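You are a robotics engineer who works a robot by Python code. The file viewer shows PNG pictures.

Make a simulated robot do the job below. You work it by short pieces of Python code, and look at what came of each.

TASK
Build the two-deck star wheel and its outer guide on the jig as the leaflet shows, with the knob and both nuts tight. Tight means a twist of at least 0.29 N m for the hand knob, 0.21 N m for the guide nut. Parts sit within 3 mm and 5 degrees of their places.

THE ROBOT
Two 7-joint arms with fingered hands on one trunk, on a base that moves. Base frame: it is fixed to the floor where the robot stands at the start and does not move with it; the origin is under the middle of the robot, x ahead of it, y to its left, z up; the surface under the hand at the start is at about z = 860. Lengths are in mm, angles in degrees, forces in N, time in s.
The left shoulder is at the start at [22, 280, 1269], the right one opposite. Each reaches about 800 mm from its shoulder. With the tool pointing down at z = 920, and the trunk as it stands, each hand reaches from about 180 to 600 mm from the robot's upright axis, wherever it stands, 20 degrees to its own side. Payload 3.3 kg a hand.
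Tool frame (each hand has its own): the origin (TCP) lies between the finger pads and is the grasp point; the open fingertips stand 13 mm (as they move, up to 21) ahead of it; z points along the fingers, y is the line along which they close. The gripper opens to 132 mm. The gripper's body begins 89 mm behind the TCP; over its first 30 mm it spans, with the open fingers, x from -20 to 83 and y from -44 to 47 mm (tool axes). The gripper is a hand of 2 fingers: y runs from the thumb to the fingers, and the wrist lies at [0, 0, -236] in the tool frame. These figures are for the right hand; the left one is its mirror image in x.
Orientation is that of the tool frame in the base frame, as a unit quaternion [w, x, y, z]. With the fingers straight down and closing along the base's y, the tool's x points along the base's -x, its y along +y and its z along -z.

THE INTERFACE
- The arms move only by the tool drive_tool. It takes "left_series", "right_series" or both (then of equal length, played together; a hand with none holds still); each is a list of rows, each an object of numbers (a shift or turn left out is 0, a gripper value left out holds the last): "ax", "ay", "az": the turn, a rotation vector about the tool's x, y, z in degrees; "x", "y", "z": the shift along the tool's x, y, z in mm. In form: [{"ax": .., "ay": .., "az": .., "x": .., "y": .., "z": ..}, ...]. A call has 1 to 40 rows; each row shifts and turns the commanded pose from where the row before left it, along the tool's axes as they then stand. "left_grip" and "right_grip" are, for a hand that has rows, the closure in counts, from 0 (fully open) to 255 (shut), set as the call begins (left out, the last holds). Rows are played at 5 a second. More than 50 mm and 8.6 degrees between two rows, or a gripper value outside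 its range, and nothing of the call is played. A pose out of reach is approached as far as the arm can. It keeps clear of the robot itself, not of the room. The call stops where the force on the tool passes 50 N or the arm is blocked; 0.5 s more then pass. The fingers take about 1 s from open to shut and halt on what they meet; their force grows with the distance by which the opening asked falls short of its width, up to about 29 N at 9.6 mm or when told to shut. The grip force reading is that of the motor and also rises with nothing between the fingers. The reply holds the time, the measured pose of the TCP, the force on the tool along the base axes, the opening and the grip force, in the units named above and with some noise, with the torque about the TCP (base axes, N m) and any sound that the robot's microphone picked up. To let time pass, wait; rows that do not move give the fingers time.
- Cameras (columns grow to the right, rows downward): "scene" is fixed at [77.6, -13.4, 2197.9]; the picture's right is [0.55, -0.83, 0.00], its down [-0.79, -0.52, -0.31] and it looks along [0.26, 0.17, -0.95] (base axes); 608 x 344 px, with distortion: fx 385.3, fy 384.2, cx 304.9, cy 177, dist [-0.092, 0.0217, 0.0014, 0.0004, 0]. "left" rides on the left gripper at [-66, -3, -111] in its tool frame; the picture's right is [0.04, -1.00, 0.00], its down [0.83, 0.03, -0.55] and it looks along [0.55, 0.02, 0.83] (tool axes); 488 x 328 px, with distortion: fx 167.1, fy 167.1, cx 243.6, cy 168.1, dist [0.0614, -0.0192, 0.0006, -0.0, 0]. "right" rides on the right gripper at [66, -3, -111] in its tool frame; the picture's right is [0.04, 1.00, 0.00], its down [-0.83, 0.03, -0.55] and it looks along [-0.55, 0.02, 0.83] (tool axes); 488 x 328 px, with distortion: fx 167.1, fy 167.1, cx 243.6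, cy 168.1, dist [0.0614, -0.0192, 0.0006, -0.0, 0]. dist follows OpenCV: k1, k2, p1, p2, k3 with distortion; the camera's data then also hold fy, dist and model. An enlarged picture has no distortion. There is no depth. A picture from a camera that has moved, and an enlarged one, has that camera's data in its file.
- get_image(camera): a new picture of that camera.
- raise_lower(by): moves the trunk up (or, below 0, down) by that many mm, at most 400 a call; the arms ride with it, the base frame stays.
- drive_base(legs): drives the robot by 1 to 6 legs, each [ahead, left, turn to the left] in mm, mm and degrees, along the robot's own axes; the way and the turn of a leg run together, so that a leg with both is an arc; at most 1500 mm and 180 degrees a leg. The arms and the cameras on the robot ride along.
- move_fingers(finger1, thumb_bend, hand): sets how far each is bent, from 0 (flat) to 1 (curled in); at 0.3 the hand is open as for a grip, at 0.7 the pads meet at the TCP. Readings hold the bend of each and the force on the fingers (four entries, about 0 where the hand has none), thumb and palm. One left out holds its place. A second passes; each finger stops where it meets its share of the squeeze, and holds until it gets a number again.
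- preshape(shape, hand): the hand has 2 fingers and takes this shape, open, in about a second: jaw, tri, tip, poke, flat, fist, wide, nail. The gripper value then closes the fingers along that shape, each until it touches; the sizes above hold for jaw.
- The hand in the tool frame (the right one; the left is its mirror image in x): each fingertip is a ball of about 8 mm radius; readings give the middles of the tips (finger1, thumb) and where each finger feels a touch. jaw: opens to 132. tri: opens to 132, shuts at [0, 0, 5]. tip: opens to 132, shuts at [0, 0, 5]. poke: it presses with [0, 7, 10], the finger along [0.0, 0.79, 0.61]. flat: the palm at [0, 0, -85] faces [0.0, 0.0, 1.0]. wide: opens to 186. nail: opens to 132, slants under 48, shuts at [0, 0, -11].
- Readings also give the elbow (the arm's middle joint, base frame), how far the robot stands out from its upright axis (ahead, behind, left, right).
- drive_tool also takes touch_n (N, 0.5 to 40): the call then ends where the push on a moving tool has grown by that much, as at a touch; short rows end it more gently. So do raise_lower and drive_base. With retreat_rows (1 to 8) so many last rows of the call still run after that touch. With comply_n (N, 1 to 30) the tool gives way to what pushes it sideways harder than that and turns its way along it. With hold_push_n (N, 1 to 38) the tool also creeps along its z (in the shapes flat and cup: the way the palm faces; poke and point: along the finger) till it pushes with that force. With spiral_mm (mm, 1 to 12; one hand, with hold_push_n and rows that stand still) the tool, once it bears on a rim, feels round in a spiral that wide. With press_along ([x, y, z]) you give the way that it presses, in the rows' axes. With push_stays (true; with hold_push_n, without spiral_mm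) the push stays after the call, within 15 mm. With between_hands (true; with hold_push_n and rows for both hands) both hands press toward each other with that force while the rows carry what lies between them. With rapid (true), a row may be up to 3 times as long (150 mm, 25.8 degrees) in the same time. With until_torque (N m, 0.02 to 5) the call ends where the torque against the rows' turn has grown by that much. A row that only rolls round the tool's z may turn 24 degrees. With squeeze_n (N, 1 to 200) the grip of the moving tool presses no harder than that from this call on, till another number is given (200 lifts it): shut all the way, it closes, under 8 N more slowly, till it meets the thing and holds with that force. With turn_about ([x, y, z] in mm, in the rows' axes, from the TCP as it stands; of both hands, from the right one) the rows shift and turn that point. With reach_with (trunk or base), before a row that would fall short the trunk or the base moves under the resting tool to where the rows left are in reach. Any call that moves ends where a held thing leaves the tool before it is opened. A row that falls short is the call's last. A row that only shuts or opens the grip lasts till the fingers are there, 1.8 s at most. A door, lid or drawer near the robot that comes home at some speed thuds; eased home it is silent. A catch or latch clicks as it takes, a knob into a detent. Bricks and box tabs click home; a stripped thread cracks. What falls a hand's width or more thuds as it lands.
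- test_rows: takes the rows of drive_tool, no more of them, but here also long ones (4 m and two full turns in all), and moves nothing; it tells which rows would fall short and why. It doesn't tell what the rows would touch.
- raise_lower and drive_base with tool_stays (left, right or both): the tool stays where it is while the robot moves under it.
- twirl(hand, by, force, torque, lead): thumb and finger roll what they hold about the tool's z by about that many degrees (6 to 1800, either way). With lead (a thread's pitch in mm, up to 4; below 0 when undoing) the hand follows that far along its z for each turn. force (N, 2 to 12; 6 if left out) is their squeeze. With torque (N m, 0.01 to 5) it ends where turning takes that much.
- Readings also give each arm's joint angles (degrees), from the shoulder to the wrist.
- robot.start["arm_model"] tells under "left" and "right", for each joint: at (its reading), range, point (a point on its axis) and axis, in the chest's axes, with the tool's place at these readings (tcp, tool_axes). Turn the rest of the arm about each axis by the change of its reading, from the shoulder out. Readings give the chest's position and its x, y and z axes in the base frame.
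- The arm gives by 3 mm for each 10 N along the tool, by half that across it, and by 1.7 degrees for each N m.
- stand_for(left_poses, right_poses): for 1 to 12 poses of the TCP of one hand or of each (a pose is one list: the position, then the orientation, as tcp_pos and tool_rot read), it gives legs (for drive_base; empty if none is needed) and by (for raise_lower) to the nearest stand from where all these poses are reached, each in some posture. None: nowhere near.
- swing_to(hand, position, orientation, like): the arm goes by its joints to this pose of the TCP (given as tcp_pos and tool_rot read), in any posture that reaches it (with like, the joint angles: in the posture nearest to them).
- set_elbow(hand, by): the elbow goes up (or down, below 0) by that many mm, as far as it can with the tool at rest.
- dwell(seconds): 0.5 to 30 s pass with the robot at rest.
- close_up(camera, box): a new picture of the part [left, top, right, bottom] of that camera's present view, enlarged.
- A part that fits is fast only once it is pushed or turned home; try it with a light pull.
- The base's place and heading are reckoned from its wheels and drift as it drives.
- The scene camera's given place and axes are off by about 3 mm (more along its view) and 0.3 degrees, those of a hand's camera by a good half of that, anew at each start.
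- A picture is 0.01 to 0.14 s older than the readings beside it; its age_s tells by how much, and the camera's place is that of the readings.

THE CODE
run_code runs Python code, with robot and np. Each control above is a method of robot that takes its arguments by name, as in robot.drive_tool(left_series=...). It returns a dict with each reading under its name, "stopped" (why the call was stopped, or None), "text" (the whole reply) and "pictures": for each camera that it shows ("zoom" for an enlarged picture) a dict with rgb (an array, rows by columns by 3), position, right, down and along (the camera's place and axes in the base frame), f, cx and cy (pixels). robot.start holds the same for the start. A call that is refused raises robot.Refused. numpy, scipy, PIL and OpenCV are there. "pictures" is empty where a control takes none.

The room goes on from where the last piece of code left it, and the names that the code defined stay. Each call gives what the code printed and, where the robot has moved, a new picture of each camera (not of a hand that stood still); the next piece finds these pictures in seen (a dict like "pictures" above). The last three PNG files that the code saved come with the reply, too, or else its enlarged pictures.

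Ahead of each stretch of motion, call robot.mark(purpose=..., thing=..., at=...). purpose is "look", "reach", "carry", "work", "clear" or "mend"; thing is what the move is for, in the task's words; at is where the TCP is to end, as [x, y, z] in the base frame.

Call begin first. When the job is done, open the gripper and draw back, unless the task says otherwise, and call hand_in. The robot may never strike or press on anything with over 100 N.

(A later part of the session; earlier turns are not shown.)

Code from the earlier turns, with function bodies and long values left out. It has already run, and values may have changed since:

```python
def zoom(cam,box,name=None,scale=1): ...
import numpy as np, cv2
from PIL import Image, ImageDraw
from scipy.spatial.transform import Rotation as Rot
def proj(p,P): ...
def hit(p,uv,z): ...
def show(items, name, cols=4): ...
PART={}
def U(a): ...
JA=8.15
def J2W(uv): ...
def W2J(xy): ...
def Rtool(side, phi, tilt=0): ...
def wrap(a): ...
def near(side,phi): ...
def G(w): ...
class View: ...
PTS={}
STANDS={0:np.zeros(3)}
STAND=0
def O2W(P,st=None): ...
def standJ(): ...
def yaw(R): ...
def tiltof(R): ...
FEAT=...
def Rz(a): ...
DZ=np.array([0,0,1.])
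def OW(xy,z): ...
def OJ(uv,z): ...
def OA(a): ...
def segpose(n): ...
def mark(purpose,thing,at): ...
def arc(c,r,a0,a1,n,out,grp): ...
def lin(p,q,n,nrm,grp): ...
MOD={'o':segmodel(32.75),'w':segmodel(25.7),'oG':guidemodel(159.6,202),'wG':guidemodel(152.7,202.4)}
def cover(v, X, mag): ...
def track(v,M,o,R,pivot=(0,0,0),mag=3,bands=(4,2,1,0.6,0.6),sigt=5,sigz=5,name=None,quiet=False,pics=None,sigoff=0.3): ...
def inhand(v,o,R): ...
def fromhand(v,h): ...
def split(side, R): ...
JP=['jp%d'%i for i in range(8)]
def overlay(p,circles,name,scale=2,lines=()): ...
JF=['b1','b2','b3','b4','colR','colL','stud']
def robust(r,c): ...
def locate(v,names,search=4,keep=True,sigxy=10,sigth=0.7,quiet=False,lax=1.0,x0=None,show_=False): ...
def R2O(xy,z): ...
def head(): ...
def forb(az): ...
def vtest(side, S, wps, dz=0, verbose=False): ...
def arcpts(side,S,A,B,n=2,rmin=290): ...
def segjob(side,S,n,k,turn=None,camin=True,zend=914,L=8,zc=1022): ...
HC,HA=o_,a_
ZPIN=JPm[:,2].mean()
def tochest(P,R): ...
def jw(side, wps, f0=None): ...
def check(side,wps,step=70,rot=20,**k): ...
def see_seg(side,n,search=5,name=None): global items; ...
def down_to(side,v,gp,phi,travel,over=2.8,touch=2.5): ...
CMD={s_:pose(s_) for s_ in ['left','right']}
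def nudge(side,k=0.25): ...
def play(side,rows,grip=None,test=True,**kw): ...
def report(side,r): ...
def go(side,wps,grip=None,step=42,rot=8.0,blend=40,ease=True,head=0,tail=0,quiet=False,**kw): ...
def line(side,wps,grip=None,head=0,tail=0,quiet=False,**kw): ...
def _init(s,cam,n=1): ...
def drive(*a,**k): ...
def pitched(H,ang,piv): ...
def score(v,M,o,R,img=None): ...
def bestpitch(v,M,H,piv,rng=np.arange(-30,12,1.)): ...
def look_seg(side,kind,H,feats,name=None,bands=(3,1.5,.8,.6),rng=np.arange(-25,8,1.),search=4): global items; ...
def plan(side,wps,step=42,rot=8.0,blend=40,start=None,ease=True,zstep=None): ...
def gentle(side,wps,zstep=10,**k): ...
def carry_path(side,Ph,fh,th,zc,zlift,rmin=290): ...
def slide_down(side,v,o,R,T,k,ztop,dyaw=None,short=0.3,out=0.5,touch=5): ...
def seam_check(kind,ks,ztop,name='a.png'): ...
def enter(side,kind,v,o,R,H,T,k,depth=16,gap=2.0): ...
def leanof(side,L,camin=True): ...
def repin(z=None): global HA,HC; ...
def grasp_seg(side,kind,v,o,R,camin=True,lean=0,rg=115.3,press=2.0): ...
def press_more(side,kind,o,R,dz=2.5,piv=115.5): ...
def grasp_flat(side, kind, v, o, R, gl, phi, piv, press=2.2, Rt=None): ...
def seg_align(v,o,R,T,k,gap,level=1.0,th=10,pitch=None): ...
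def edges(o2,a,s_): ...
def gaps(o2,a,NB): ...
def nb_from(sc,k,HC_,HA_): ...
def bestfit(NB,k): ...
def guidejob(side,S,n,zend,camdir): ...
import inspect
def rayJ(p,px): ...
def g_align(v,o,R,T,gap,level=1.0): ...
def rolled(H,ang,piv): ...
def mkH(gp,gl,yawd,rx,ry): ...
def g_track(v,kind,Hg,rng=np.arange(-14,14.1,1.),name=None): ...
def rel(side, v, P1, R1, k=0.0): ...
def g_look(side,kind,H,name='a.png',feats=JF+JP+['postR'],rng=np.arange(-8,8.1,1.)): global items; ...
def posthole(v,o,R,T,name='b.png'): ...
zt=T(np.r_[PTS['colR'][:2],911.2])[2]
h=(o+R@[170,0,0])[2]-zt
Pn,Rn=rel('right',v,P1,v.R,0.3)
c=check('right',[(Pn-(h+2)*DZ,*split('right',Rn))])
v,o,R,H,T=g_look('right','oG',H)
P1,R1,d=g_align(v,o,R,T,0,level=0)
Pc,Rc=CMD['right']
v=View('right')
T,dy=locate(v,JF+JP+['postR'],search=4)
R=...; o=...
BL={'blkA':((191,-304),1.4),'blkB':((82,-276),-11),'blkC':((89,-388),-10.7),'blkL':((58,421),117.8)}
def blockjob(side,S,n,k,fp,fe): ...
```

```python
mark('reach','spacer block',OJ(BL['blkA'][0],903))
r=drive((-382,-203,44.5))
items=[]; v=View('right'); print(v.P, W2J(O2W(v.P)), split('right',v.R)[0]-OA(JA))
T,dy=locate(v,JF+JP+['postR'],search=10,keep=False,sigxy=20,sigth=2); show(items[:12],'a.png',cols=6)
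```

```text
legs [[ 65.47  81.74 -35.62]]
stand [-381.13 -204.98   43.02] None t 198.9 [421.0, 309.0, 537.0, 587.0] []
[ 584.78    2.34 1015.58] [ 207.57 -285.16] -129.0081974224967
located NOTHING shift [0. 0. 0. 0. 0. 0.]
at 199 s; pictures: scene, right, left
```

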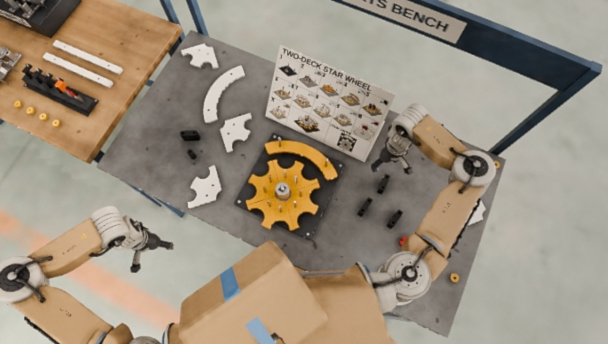

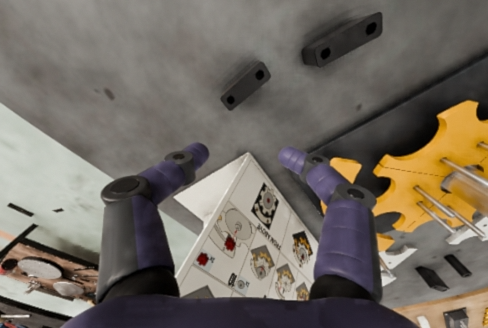

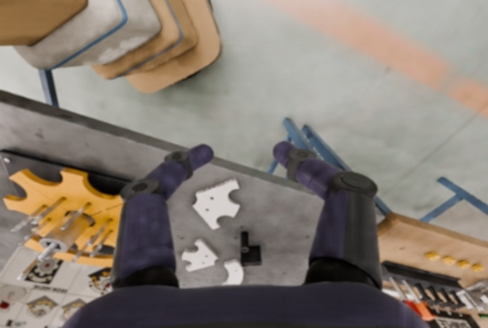

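```python
for n,(A,B) in {'blkA':((599,-21.3),(557.5,-28.3)),'blkB':((487.3,-13.5),(445,-11.4)),'blkC':((509.8,-122.9),(467.7,-121)),'blkL':((356.2,657.2),(331.4,691.4))}.items():
    PTS[n+'a']=np.r_[A,911.6]; PTS[n+'b']=np.r_[B,911.6]; FEAT[n+'a']=FEAT[n+'b']=(4.7,1)
print(FEAT)
items=[]; T,dy=locate(v,['blkAa','blkAb','blkBa','blkBb'],search=10,keep=False,sigxy=20,sigth=2); show(items,'a.png',cols=4)
p=v.z(OW(PART['blkA']['m'],900),4); Image.fromarray(np.clip(p['rgb']*2.0,0,255).astype(np.uint8)).resize((976,656),Image.LANCZOS).save('b.png')
p=v.z(OW(PART['blkB']['m'],890),3.5); Image.fromarray(np.clip(p['rgb']*2.0,0,255).astype(np.uint8)).resize((976,656),Image.LANCZOS).save('c.png')
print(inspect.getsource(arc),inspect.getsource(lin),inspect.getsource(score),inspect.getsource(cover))
```

```text
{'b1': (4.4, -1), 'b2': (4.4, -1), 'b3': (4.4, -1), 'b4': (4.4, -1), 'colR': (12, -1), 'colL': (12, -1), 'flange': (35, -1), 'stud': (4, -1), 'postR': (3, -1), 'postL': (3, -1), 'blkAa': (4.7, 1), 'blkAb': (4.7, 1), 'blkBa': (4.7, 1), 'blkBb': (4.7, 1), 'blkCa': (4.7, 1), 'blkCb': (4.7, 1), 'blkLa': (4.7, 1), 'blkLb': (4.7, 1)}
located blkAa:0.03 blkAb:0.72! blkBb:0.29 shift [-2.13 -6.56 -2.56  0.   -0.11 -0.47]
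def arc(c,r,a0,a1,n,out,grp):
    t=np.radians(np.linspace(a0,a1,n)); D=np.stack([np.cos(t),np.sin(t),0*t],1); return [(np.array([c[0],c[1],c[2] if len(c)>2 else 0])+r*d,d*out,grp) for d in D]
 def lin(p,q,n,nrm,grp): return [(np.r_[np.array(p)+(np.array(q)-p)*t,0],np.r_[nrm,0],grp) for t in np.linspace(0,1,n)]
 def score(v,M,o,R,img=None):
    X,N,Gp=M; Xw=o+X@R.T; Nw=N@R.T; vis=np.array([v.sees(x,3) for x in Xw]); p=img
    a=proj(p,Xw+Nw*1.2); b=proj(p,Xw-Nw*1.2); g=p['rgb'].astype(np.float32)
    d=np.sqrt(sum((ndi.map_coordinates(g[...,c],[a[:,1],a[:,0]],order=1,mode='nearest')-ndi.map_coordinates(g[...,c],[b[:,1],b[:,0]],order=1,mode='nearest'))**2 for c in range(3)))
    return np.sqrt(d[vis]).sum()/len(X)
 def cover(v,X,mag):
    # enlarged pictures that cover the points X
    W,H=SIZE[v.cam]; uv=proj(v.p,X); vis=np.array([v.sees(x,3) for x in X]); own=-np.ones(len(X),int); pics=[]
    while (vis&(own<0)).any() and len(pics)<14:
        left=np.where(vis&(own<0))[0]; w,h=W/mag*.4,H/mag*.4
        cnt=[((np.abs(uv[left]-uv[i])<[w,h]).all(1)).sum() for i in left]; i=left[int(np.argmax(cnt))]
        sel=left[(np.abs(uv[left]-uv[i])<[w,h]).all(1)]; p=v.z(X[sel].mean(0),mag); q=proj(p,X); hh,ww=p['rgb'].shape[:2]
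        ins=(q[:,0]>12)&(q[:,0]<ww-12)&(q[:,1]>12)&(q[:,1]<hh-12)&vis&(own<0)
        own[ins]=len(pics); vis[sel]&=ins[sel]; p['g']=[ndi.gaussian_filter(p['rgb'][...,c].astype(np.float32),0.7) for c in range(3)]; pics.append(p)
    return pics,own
at 199 s; pictures: a.png, b.png, c.png
```

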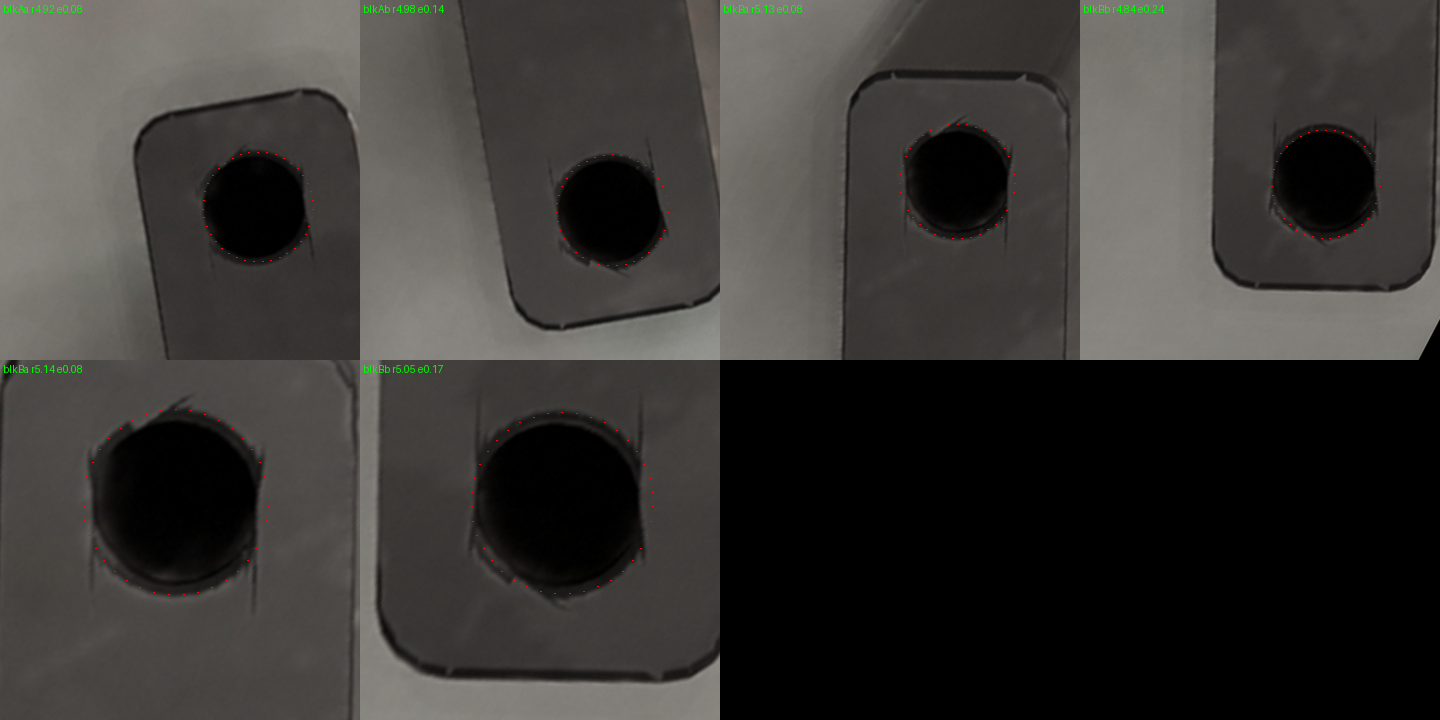

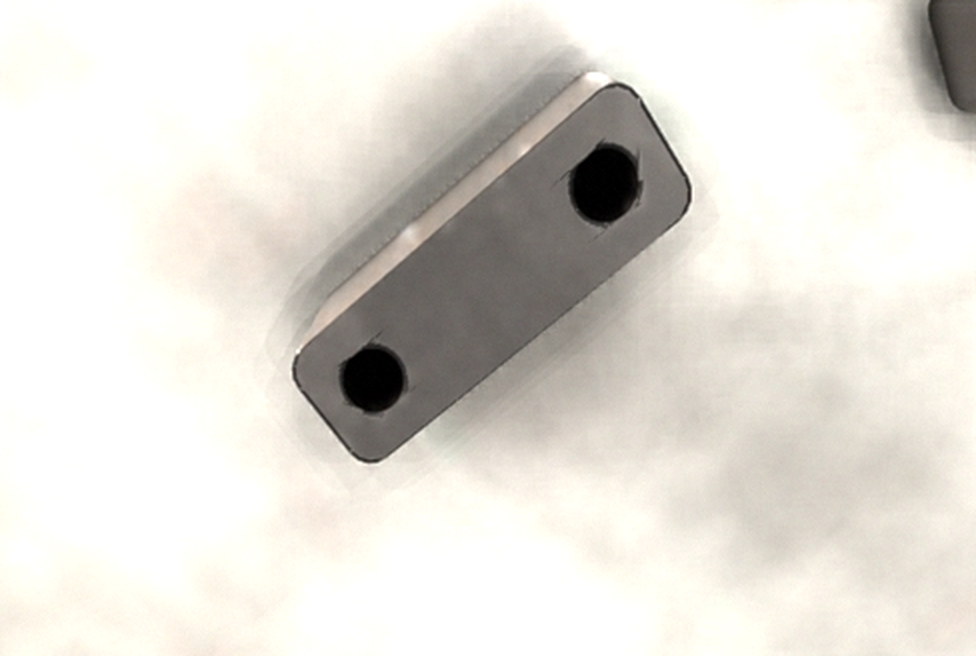

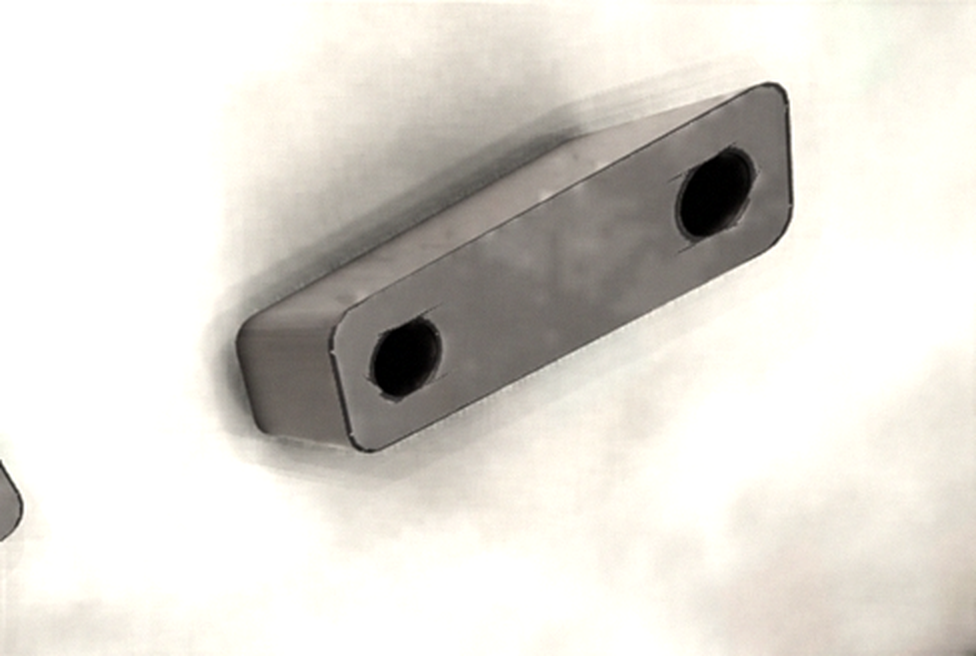

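```python
def mkmod(L): return np.array([l[0] for l in L]),np.array([l[1] for l in L]),np.array([l[2] for l in L])
BLN=31.2
def blk_top():
    L=[]
    for s in(-1,1):
        L+=lin((s*BLN,-5),(s*BLN,5),7,(s,0),0)+lin((-26,s*10),(26,s*10),24,(0,s),1)+arc((s*21.2,0),4.6,0,345,24,-1,2)
    for sx,sy,a in[(1,1,0),(-1,1,90),(-1,-1,180),(1,-1,270)]: L+=arc((sx*(BLN-4),sy*6),4,a+22,a+68,3,1,0)
    return L
def blk_mod(v,o,R,hgt=50,bottom=True):
    L=blk_top(); C=R.T@(v.p['position']-o)
    if bottom:
        for X,N,g in blk_top():
            Xb=X-[0,0,hgt]
            if g!=2 and (C-Xb)@N>6: L.append((Xb,N,3))
    return mkmod(L)
for n in ['blkA','blkB']:
    m,a=segpose(n); o=T(np.r_[m,911.6]); R=Rz(a-90+dy)
    o,R=track(v,blk_mod(v,o,R,bottom=False),o,R,bands=(2.5,1.5,.8,.6),sigt=0.2,sigz=3,name=n+'.png',mag=5,sigoff=0.3)
    print(n,o,yaw(R),'vs',OW(m,911.6),OA(a-90))
    p=v.z(o-10*DZ,3.5); p=dict(p); p['rgb']=np.clip(p['rgb']*1.7,0,255).astype(np.uint8); X,N,Gp=blk_mod(v,o,R)
    overlay(p,[(x,0,(255,0,0)) for x in o+X@R.T],n+'o.png')
```

```text
track: inliers ['26/26', '48/48', '25/48'] rms 0.068 off [ 0.09  0.15 -0.31] pivot [568.9  -25.2  909.12] yaw 9.84 tilt [0.02 0.03]
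blkA [568.9  -25.2  909.12] 9.840729161339349 vs [571.38 -19.13 911.6 ] 10.504884368607524
track: inliers ['24/26', '48/48', '34/48'] rms 0.071 off [-0.56  0.03 -0.22] pivot [458.86 -14.18 912.2 ] yaw -1.14 tilt [-0.32  0.02]
blkB [458.86 -14.18 912.2 ] -1.1427041862355136 vs [459.09  -8.6  911.6 ] -1.9114814001399019
at 199 s; pictures: blkAo.png, blkB.png, blkBo.png
```

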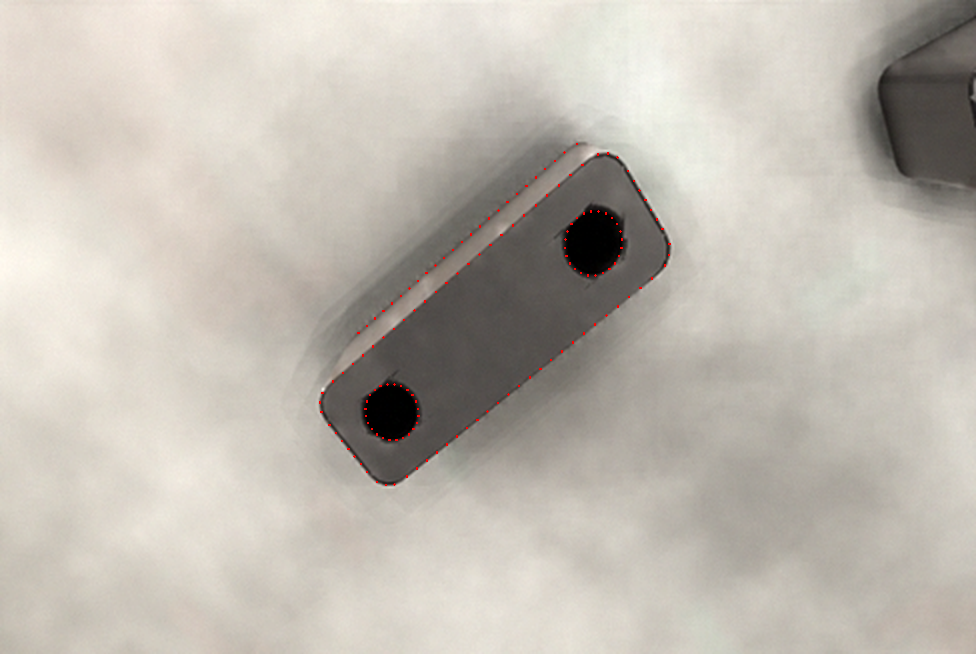

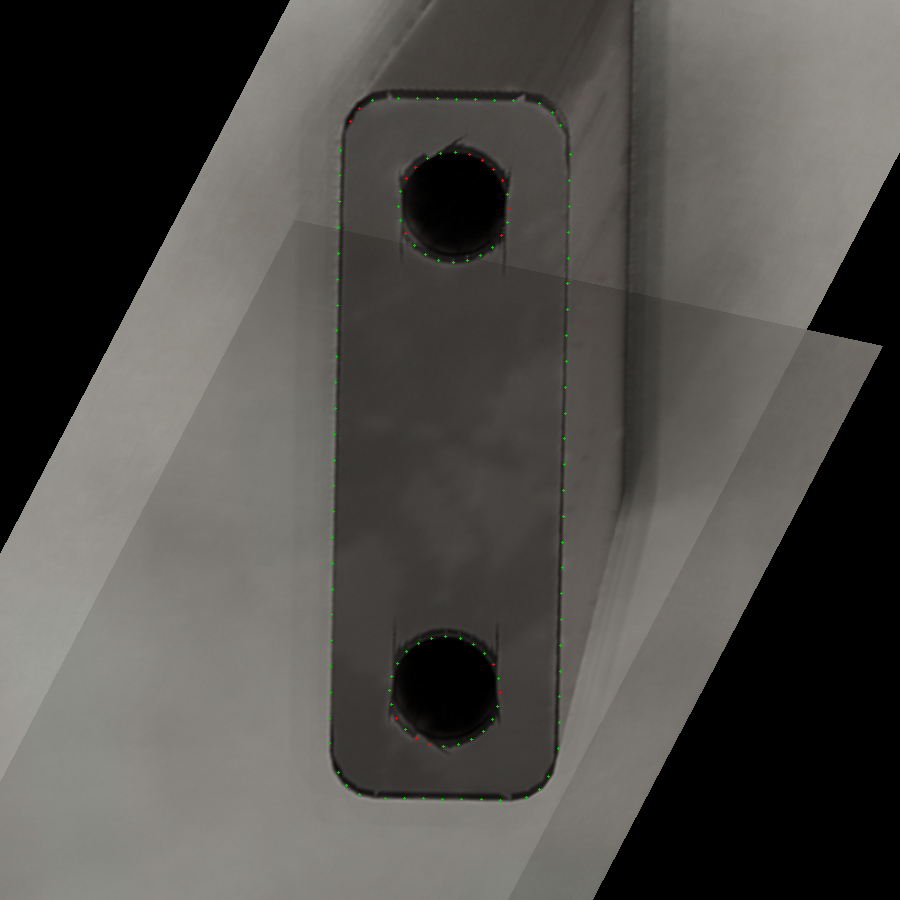

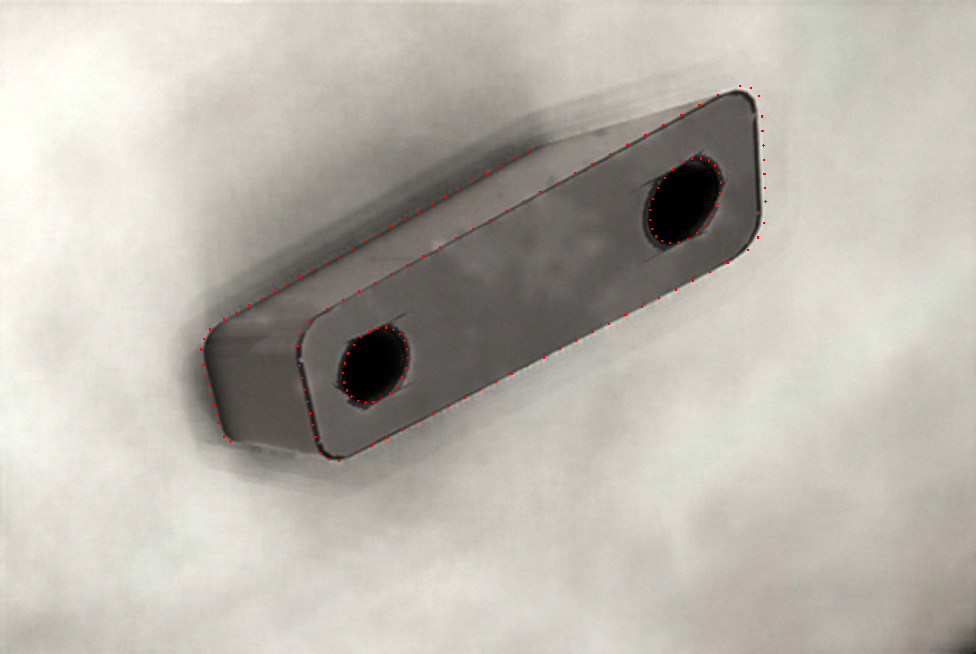

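```python
BLN=30.95; ZB=911.4
oA=hit(v.p,proj(v.p,np.array([568.9,-25.2,909.12])),ZB); oB=hit(v.p,proj(v.p,np.array([458.86,-14.18,912.2])),ZB)
# put the stand right by the two blocks
sh=((oA-OW(segpose('blkA')[0],ZB))+(oB-OW(segpose('blkB')[0],ZB)))/2; print(sh,oA,oB)
st_=STANDS[STAND].copy(); STANDS[STAND][:2]+=sh[:2]; print(oA-OW(segpose('blkA')[0],ZB),oB-OW(segpose('blkB')[0],ZB))
def see_blk(side,o,R,name=None,bands=(5,3,1.5,.8,.6),sigt=0.2,sigz=1.0,bottom=True):
    v=View(side); o,R=track(v,blk_mod(v,o,R,bottom=False),o,R,bands=bands,sigt=sigt,sigz=sigz,mag=3,sigoff=0.2)
    if bottom: o,R=track(v,blk_mod(v,o,R),o,R,bands=(1.5,.8,.6) if sigt<1 else (3,1.5,.8,.6),sigt=sigt,sigz=sigz,mag=3,sigoff=0.1)
    if name:
        p=v.z(o-15*DZ,2.2); p=dict(p); p['rgb']=np.clip(p['rgb']*1.4,0,255).astype(np.uint8); X,N,Gp=blk_mod(v,o,R); overlay(p,[(x,0,(255,0,0)) for x in o+X@R.T],name)
    return v,o,R
f=near('right',9.84-90); wps=[(oA+[0,0,62],f),(oA+[0,0,30],f)]
print(check('right',wps+[(oA-9*DZ,f)]))
r=go('right',wps,grip=G(84))
v,o,R=see_blk('right',oA,Rz(9.84),'a.png'); print(v.R.T@(o-v.P))
```

```text
[-1.61 -5.91  0.  ] [568.75 -25.51 911.4 ] [458.5  -14.03 911.4 ]
[ -4.14 -12.31   0.  ] [ -2.1  -11.36   0.  ]
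(True, 'every row is in reach', 3)
t200.9 right [568.7 -22.3 939.9] phi -80.18 tilt [-0.09  0.07] F [-0.4, -0.8, -0.6] T [-0.01, -0.02, 0.02] w 81.3 g 0.1 
    J [80.2, 62.4, -109.9, 88.6, -61.0, -4.0, -21.9] tips [[-0.7, 49.9, 5.1], [0.5, -50.2, 4.1]] stop: None {}
    err [-0.05  3.21 -1.5 ] fingers [0. 0.]  []
track: inliers ['26/26', '39/48', '32/48'] rms 0.106 off [ 0.07  0.03 -0.45] pivot [569.05 -24.38 911.36] yaw 9.63 tilt [-0.15  0.05]
track: inliers ['25/26', '46/48', '30/48', '28/28'] rms 0.094 off [ 0.17 -0.   -0.36  0.  ] pivot [569.02 -24.1  910.86] yaw 9.63 tilt [-0.08  0.01]
[ 1.33 -0.26 29.17]
at 201 s; pictures: scene, right, a.png
```

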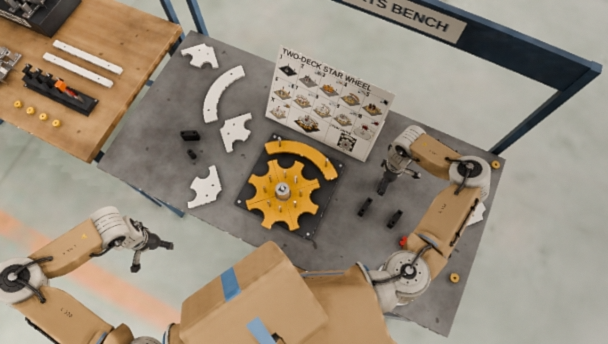

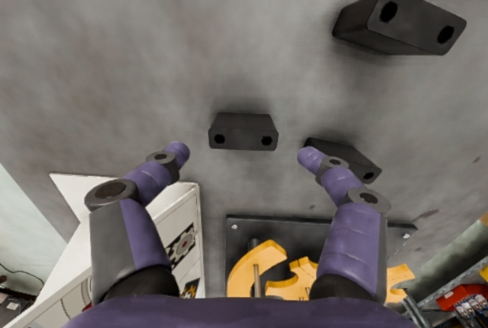

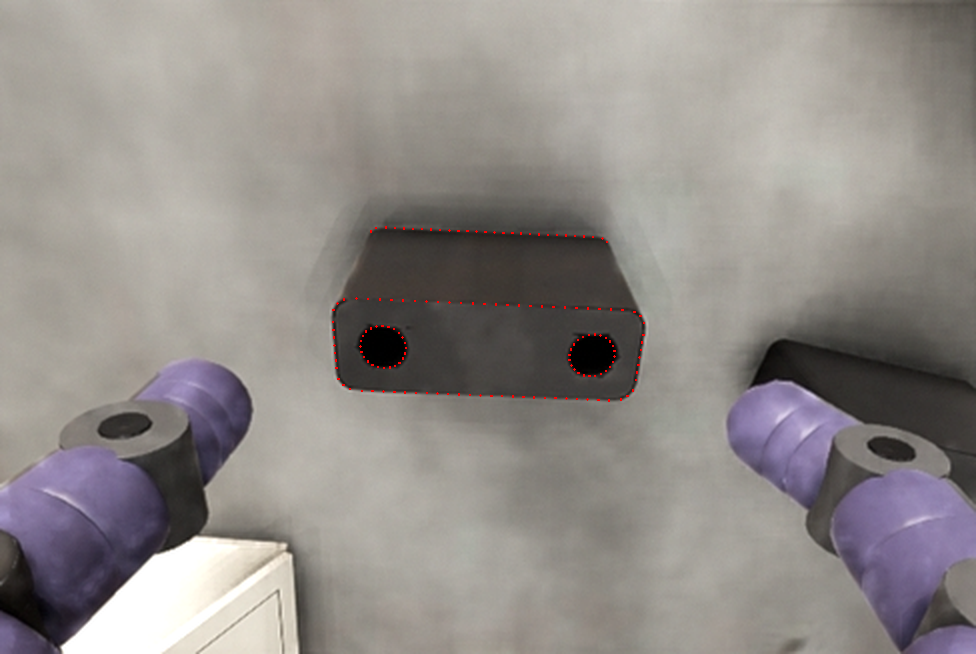

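```python
STANDS[STAND][:2]=st_[:2]-sh[:2]; print(oA-OW(segpose('blkA')[0],ZB))
def grasp_blk(side,v,o,R,depth=7):
    f=split(side,v.R)[0]; f+=((yaw(R)-90-f+90)%180)-90
    Pn,Rn=rel(side,v,o-depth*DZ,Rtool(side,f),0.6)
    r=line(side,[(Pn+18*DZ,Rn,1),(Pn+5*DZ,Rn,1),(Pn,Rn,1)],quiet=True)
    v,o,R=see_blk(side,o,R,bands=(3,1.5,.8,.6),bottom=False); d=v.R.T@(o-v.P); print('block in tool',d)
    r=play(side,[dict(x=float(d[0]*.7),y=float(d[1]*.5))]+[dict(x=0.)]*7,grip=255); report(side,r); print(r.get(side+'_touch'))
    v,o,R=see_blk(side,o,R,'a.png',sigt=1); H=inhand(v,o,R); print('in hand',H[0]); return v,o,R,H
v,o,R,H=grasp_blk('right',v,o,R)
```

```text
[-1.12 -0.45  0.  ]
track: inliers ['25/26', '42/48', '35/48'] rms 0.089 off [-0.13 -0.08  0.04] pivot [569.64 -24.77 912.63] yaw 9.57 tilt [-0.17  0.37]
block in tool [ 0.83  0.1  -8.11]
t204.7 right [569.6 -26.3 902.8] phi -80.18 tilt [-0.09  0.07] F [0.1, 0.4, -0.1] T [0.03, 0.0, -0.03] w 55.4 g 28.8 
    J [74.4, 59.7, -110.7, 83.0, -54.9, -4.0, -24.2] tips [[0.7, 35.4, 5.3], [0.1, -36.4, 4.1]] stop: None {}
    err [ 0.1  -1.68 -1.59] fingers [28.1 28.2] [0.01, 0.08, 0.11] []
[[0.3, 30.5, 4.9], [-0.2, -31.4, 4.4]]
track: inliers ['20/26', '47/48', '29/48'] rms 0.102 off [-0.09  0.01 -0.33] pivot [568.84 -26.21 911.99] yaw 8.52 tilt [-1.85  0.85]
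track: inliers ['19/26', '36/48', '30/48', '28/28'] rms 0.082 off [-0.21 -0.14  0.06 -0.25] pivot [569.26 -26.23 912.12] yaw 10.10 tilt [0.23 0.1 ]
in hand [-0.36  0.28 -8.85]
at 205 s; pictures: scene, right, a.png
```

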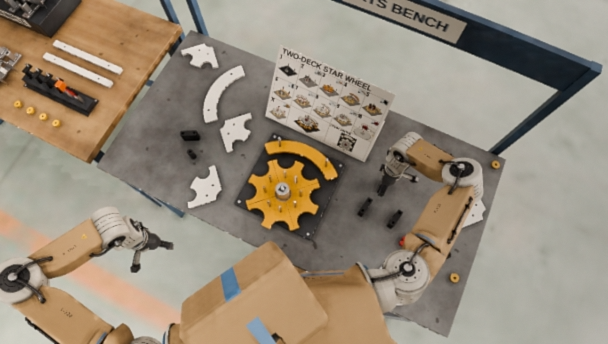

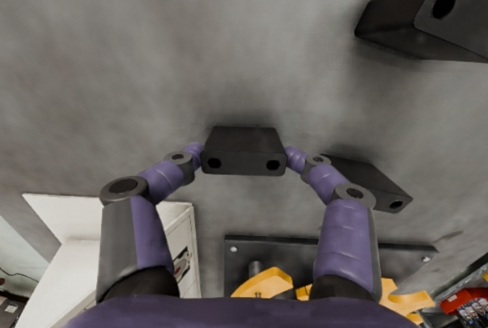

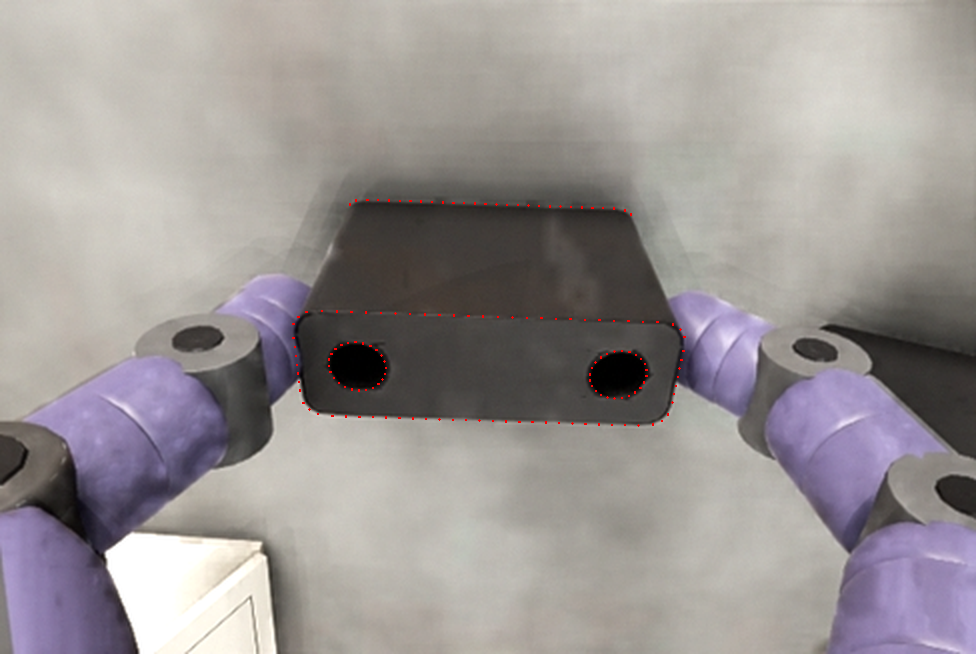

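```python
def blk_target(k,zbot,Rnow,fwant):
    o2=OW(HC+58.26*U(HA+90*k),zbot+50); return o2
def blk_carry(side,v,o,R,H,k,fe,gap=15):
    # fe: camera direction in the jig frame at the slot
    P,Rt=CMD[side]; f0,t0=split(side,Rt); fj0=f0-OA(JA); fj0w=wrap(fj0-fe)+fe if abs(wrap(fj0-fe))<179 else fj0
    fh=f0+(fe-fj0w)+(HA-JA); Rh=Rtool(side,fh); Rb=Rh@H[1]; want=OA(HA+90*k+90); fh+=((want-yaw(Rb)+90)%180)-90; Rh=Rtool(side,fh)
    Ph=OW(HC+58.26*U(HA+90*k),ZPIN+gap+50)-Rh@H[0]
    A=W2J(O2W(P)); B=W2J(O2W(Ph)); zc=1040
    wps=[(np.r_[P[:2],985],f0)]
    for q_,s_ in arcpts(side,standJ(),A,B,rmin=270): wps.append((OJ(q_,zc+3 if s_>.5 else 1030),f0+(fh-f0)*min(1,s_*1.2)))
    wps+=[(np.r_[Ph[:2],max(Ph[2],zc)],fh),(Ph,fh)]
    c=check(side,wps+[(Ph-(gap+60)*DZ,fh)]); print(c,'turn',fh-f0); assert c[0]
    mark('carry','spacer block',Ph-(gap+59)*DZ)
    return gentle(side,wps,zstep=26,step=40)
def blk_look(side,H,k,name='a.png',bands=(3,1.5,.8,.6)):
    global items
    items=[]; v=View(side); o,R=fromhand(v,H); v,o,R=see_blk(side,o,R,None,bands=bands,sigt=2); H=inhand(v,o,R); print('in hand',H[0],np.degrees(np.arcsin(H[1][:2,2])))
    T,dy=locate(v,JF+JP+['postR'],search=4)
    p=v.z(o-35*DZ,2.2); p=dict(p); X,N,Gp=blk_mod(v,o,R); overlay(p,[(x,0,(255,0,0)) for x in o+X@R.T]+[(T(PTS[n]),2.5,(0,255,0)) for n in JP]+[(o+R@[s*21.2,0,-50],4.6,(0,255,255)) for s in(-1,1)],name)
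    return v,o,R,H,T
def blk_align(v,o,R,T,k,gap,level=1.0):
    pn=np.array([T(PTS['jp%d'%(2*k)]),T(PTS['jp%d'%(2*k+1)])]); hl=np.array([o+R@[s_*21.2,0,-50] for s_ in(-1,1)])
    if (hl[1]-hl[0])@(pn[1]-pn[0])<0: hl=hl[::-1]
    ang=lambda A:np.degrees(np.arctan2((A[1]-A[0])[1],(A[1]-A[0])[0])); da=wrap(ang(pn)-ang(hl))
    w=np.cross(R[:,2],DZ); D=Rz(da)@Rot.from_rotvec(w/np.linalg.norm(w)*np.arcsin(np.linalg.norm(w))*level).as_matrix()
    print('holes - pins',(hl-pn).round(2).tolist(),'turn %.2f'%da,'tilt',tiltof(R))
    return pn.mean(0)+gap*DZ+D@(v.P-hl.mean(0)),D@v.R,(hl-pn)
repin()
r=blk_carry('right',v,o,R,H,0,-180)
v,o,R,H,T=blk_look('right',H,0); P1,R1,d=blk_align(v,o,R,T,0,3)
```

```text
pins [0, 1, 2, 3, 4, 5, 6, 7] [0.17 0.06] turn -0.02 [0.06 0.24 0.15 0.21 0.15 0.09 0.18 0.1 ]
(True, 'every row is in reach', 8) turn -92.07076038443695
t206.3 right [557.2  -5.9 988.5] phi -87.57 tilt [0.24 0.09] F [0.2, 0.5, -0.6] T [0.0, 0.04, 0.0] w 3.4 g 0.0 
    J [84.9, 63.4, -103.7, 95.8, -71.8, -4.5, -8.3] tips [[-0.3, 10.5, 4.6], [-0.4, -11.9, 5.3]] stop: stopped in row 6 (right hand): the held thing left the tool; the commanded pose is now the measured one {}
    err [0. 0. 0.] fingers [0. 0.]  []
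track: inliers ['9/26', '20/48', '18/48'] rms 0.095 off [-0.19 -1.54  1.17] pivot [ 554.86  -10.04 1004.26] yaw -6.02 tilt [-14.68 -29.45]
track: inliers ['6/26', '22/48', '23/48'] rms 0.110 off [-0.23  0.88  1.31] pivot [ 554.51  -14.17 1011.73] yaw -14.51 tilt [-26.14 -29.17]
in hand [  7.53   2.56 -22.28] [29.26 28.33]
located b2:0.19 b3:0.23 postR:0.23 shift [ 0.23  0.91 -0.03  0.    0.04 -0.53]
holes - pins [[200.91, -227.98, 13.54], [168.73, -260.28, -3.23]] turn -68.01 tilt [-26.14 -29.17]
at 206 s; pictures: scene, right, a.png
```

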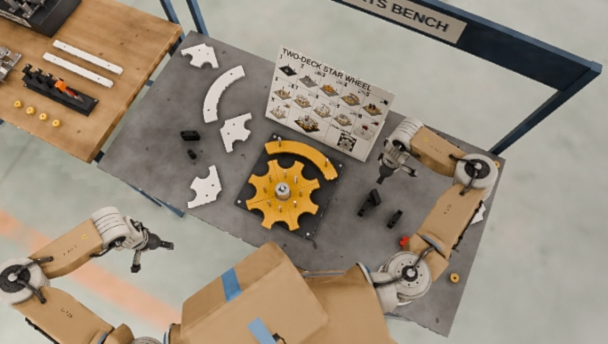

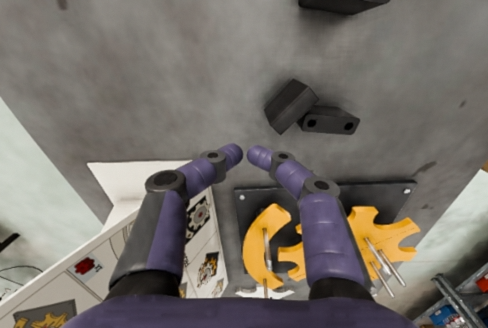

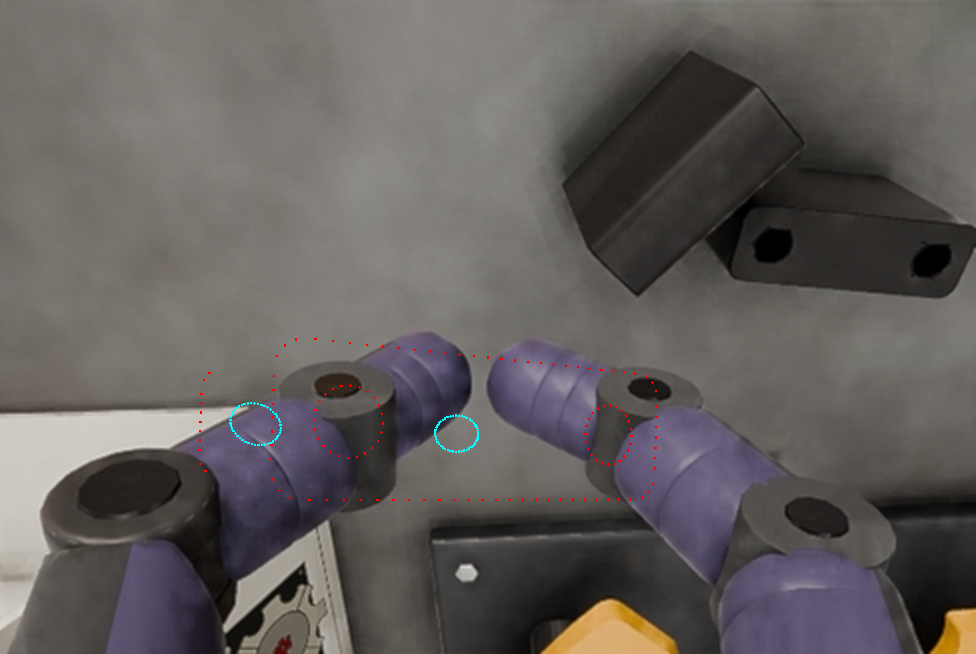

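```python
print(r['text'])
v=View('right')
p=zoom('right',(250,60,380,147)); Image.fromarray(np.clip(p['rgb']*1.6,0,255).astype(np.uint8)).resize((976,656),Image.LANCZOS).save('a.png'); pr=v.fix(p)
sv=View('scene'); p=sv.z(np.array([490,-30,890.]),6); Image.fromarray(np.clip(p['rgb']*1.6,0,255).astype(np.uint8)).resize((1216,688),Image.LANCZOS).save('b.png'); ps=p
vl=View('left'); print(vl.sees(OW((490,-30),890)))
```

```text
t: 206.3
left_tcp_pos: [-41.5, 439.5, 1049.4]
left_tool_rot: [-0.003, 0.962, 0.272, 0.002]
left_force: [0.6, 0.1, 0.4]
left_torque: [0.02, 0.02, 0.02]
left_gripper_width: 46.5
left_grip_force: 0.0
left_shape: jaw
left_bend: [0.56, 0.55]
left_finger forces: [0.0, 0.0, 0.0, 0.0, 0.0, 0.0]
left_fingertips: [[0.5, 30.8, 6.0], [-0.9, -31.7, 3.5]]
left_joint angles: [105.5, 44.7, -119.4, 119.6, -68.5, 0.0, 51.8]
left_elbow: [-228.0, 467.7, 1427.6]
right_tcp_pos: [557.2, -5.9, 988.5]
right_tool_rot: [-0.002, 0.722, -0.692, 0.001]
right_force: [0.2, 0.5, -0.6]
right_torque: [0.0, 0.04, 0.0]
right_gripper_width: 3.4
right_grip_force: 0.0
right_shape: jaw
right_bend: [0.69, 0.69]
right_finger forces: [0.0, 0.0, 0.0, 0.0, 0.0, 0.0]
right_fingertips: [[-0.3, 10.5, 4.6], [-0.4, -11.9, 5.3]]
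right_joint angles: [84.9, 63.4, -103.7, 95.8, -71.8, -4.5, -8.3]
right_elbow: [515.9, -192.8, 1361.4]
right joints allow a turn about the tool's z of: [180.0, -170.0]
trunk travel left (down, up): [-664.0, 97.0]
robot x, y, heading: [-9.2, -11.6, 52.2]
stands out: [400.0, 309.0, 536.0, 597.0]
chest position: [-5.2, -4.5, 1382.7]
chest axes: [[0.6146, 0.7888, -0.0045], [-0.7888, 0.6147, 0.0014], [0.0038, 0.0027, 1.0]]
stopped in row 6 (right hand): the held thing left the tool; the commanded pose is now the measured one
False
at 206 s; pictures: a.png, b.png
```

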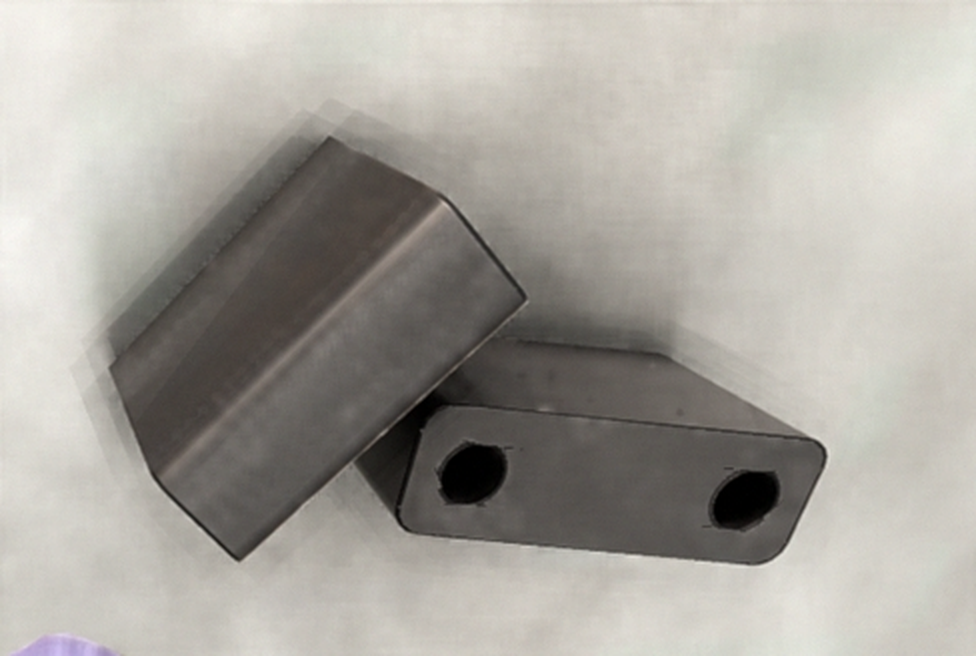

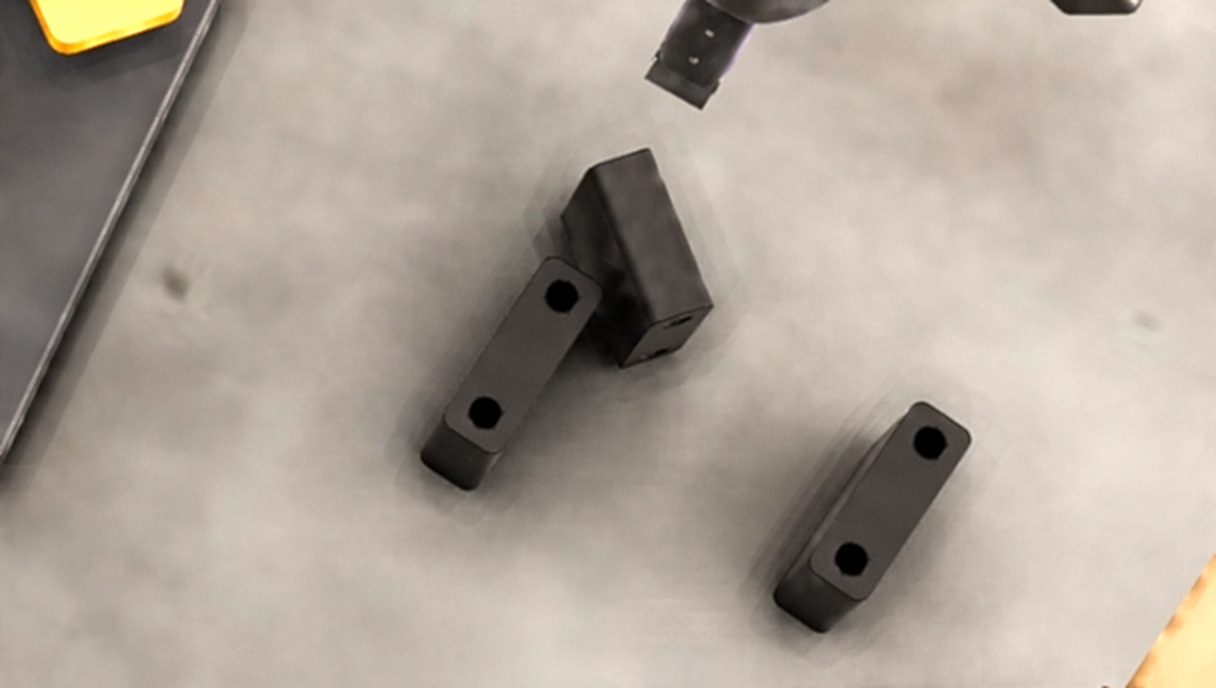

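```python
def px(p,u,s=2): return (np.array(u,float)+.5)/s-.5
print(ps['rgb'].shape,pr['rgb'].shape)
top_s=[hit(ps,px(ps,u),923.3) for u in [(596,170),(650,149),(712,306),(655,323)]]
bot_s=[hit(ps,px(ps,u),861.4) for u in [(622,366),(680,348),(560,215)]]
top_r=[O2W(hit(pr,px(pr,u),923.3)) for u in [(155,475),(240,561),(527,298),(443,195)]]
bot_r=[O2W(hit(pr,px(pr,u),861.4)) for u in [(331,136),(110,368)]]
print(np.array(top_s),np.array(bot_s),np.array(top_r),np.array(bot_r),sep='\n')
Bs=[hit(ps,px(ps,u),911.4) for u in [(561,296),(485,411)]]; Cs=[hit(ps,px(ps,u),911.4) for u in [(929,442),(851,558)]]
print(np.array(Bs),np.array(Cs))
print([O2W(hit(pr,px(pr,u),911.4)) for u in [(473,472),(746,500)]])
```

```text
(346, 608, 3) (327, 488, 3)
[[523.33  -1.31 923.3 ]
 [537.54 -11.19 923.3 ]
 [506.56 -49.83 923.3 ]
 [493.1  -38.68 923.3 ]]
[[496.2  -38.37 861.4 ]
 [510.68 -50.11 861.4 ]
 [526.57   1.15 861.4 ]]
[[537.87 -11.35 923.3 ]
 [523.49   0.6  923.3 ]
 [492.95 -38.11 923.3 ]
 [507.27 -49.43 923.3 ]]
[[506.64 -49.75 861.4 ]
 [538.19 -10.04 861.4 ]]
[[488.86 -12.06 911.4 ]
 [447.17 -11.21 911.4 ]] [[ 510.04 -122.45  911.4 ]
 [ 468.03 -120.38  911.4 ]]
[array([488.2, -11.1, 911.4]), array([445.61,  -9.64, 911.4 ])]
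at 206 s; pictures: none, as the robot has not moved
```

```python
def fingerplane(v,name,x=0):
    ys=np.arange(-90,90,0.2); zs=np.arange(-95,20,0.2); Y,Z=np.meshgrid(ys,zs); P=v.P+np.stack([0*Y+x,Y,Z],-1)@v.R.T
    p=v.z(v.P+v.R@[0,0,-30],1.0); uv=proj(p,P).astype(np.float32); img=cv2.remap(p['rgb'],uv[...,0],uv[...,1],cv2.INTER_CUBIC); im=Image.fromarray(img); d=ImageDraw.Draw(im)
    for y in range(-90,90,10): d.line([((y+90)/.2,0),((y+90)/.2,575)],fill=(255,255,0) if y else (255,0,0)); d.text(((y+90)/.2+2,2),str(y),fill=(255,0,0))
    for z in range(-90,20,10): d.line([(0,(z+95)/.2),(900,(z+95)/.2)],fill=(255,255,0) if z else (255,0,0)); d.text((2,(z+95)/.2+2),str(z),fill=(255,0,0))
    im.save(name)
fingerplane(v,'a.png'); fingerplane(View('left'),'b.png')
```

```text
at 206 s; pictures: a.png, b.png
```

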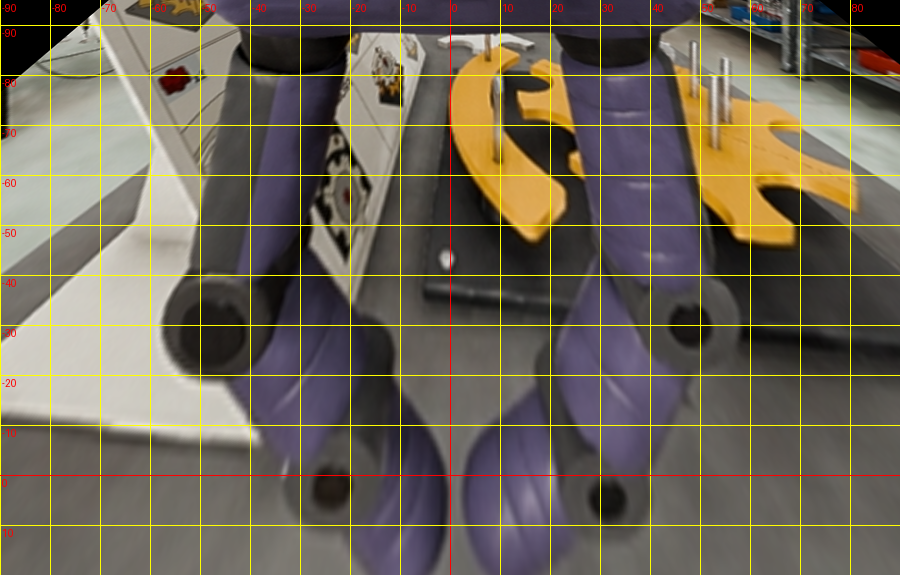

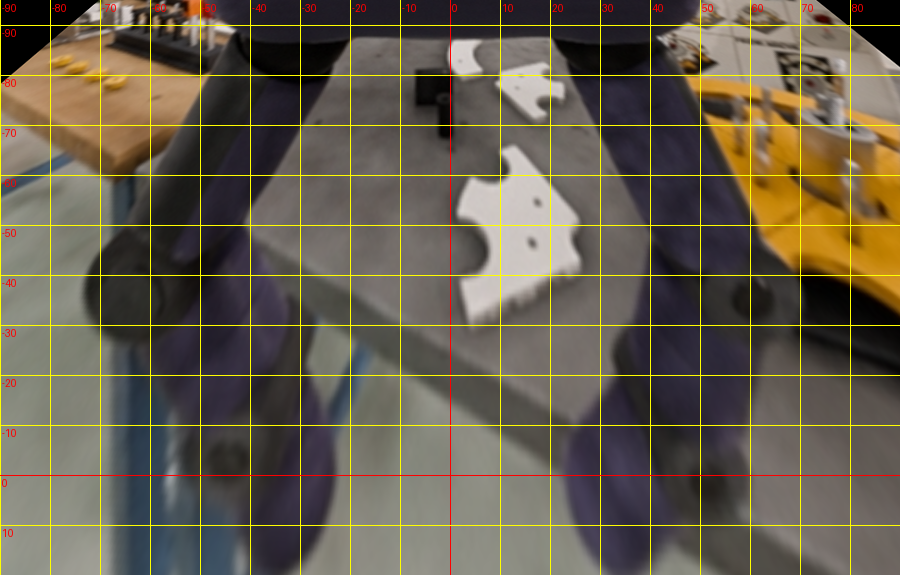

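```python
oB=OW((467.4,-10.9),ZB); v,o,R=see_blk('right',oB,Rz(OA(-1.6)),'a.png',bottom=False); print(o,yaw(R))
f0=split('right',CMD['right'][1])[0]; f=f0+wrap(yaw(R)-f0); print(f0,f)
wps=[(np.r_[(o[:2]*2+v.P[:2])/3,975],f0+(f-f0)*.7),(o+[0,0,50],f),(o+[0,0,32],f)]
c=check('right',wps+[(o-7*DZ,f)]); print(c); assert c[0]
mark('reach','spacer block',o-5*DZ)
r=go('right',wps,grip=G(38),squeeze_n=10)
v,o,R=see_blk('right',o,R,'a.png',bottom=False); print(v.R.T@(o-v.P))
```

```text
track: inliers ['23/26', '39/48', '39/48'] rms 0.096 off [-0.24  0.1  -0.18] pivot [458.34 -12.47 911.16] yaw -0.43 tilt [0.01 0.02]
[458.34 -12.47 911.16] -0.43272625635877776
-87.5644595664476 -0.4327262563587908
(True, 'every row is in reach', 6)
t209.7 right [458.6 -13.2 942.5] phi -0.69 tilt [ 0.23 -0.35] F [-0.4, -0.5, -0.6] T [-0.02, 0.02, 0.01] w 36.2 g 0.0 
    J [79.9, 60.2, -111.9, 114.4, -63.7, -17.2, -76.0] tips [[-0.1, 27.0, 5.8], [0.0, -28.8, 5.1]] stop: None {}
    err [ 0.26 -0.73 -0.66] fingers [0.1 0.1]  []
track: inliers ['23/26', '48/48', '34/48'] rms 0.093 off [-0.16  0.01 -0.18] pivot [458.79 -12.83 911.63] yaw -0.48 tilt [-1.   -0.03]
[ 0.95 -0.78 30.76]
at 210 s; pictures: scene, right, a.png
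```

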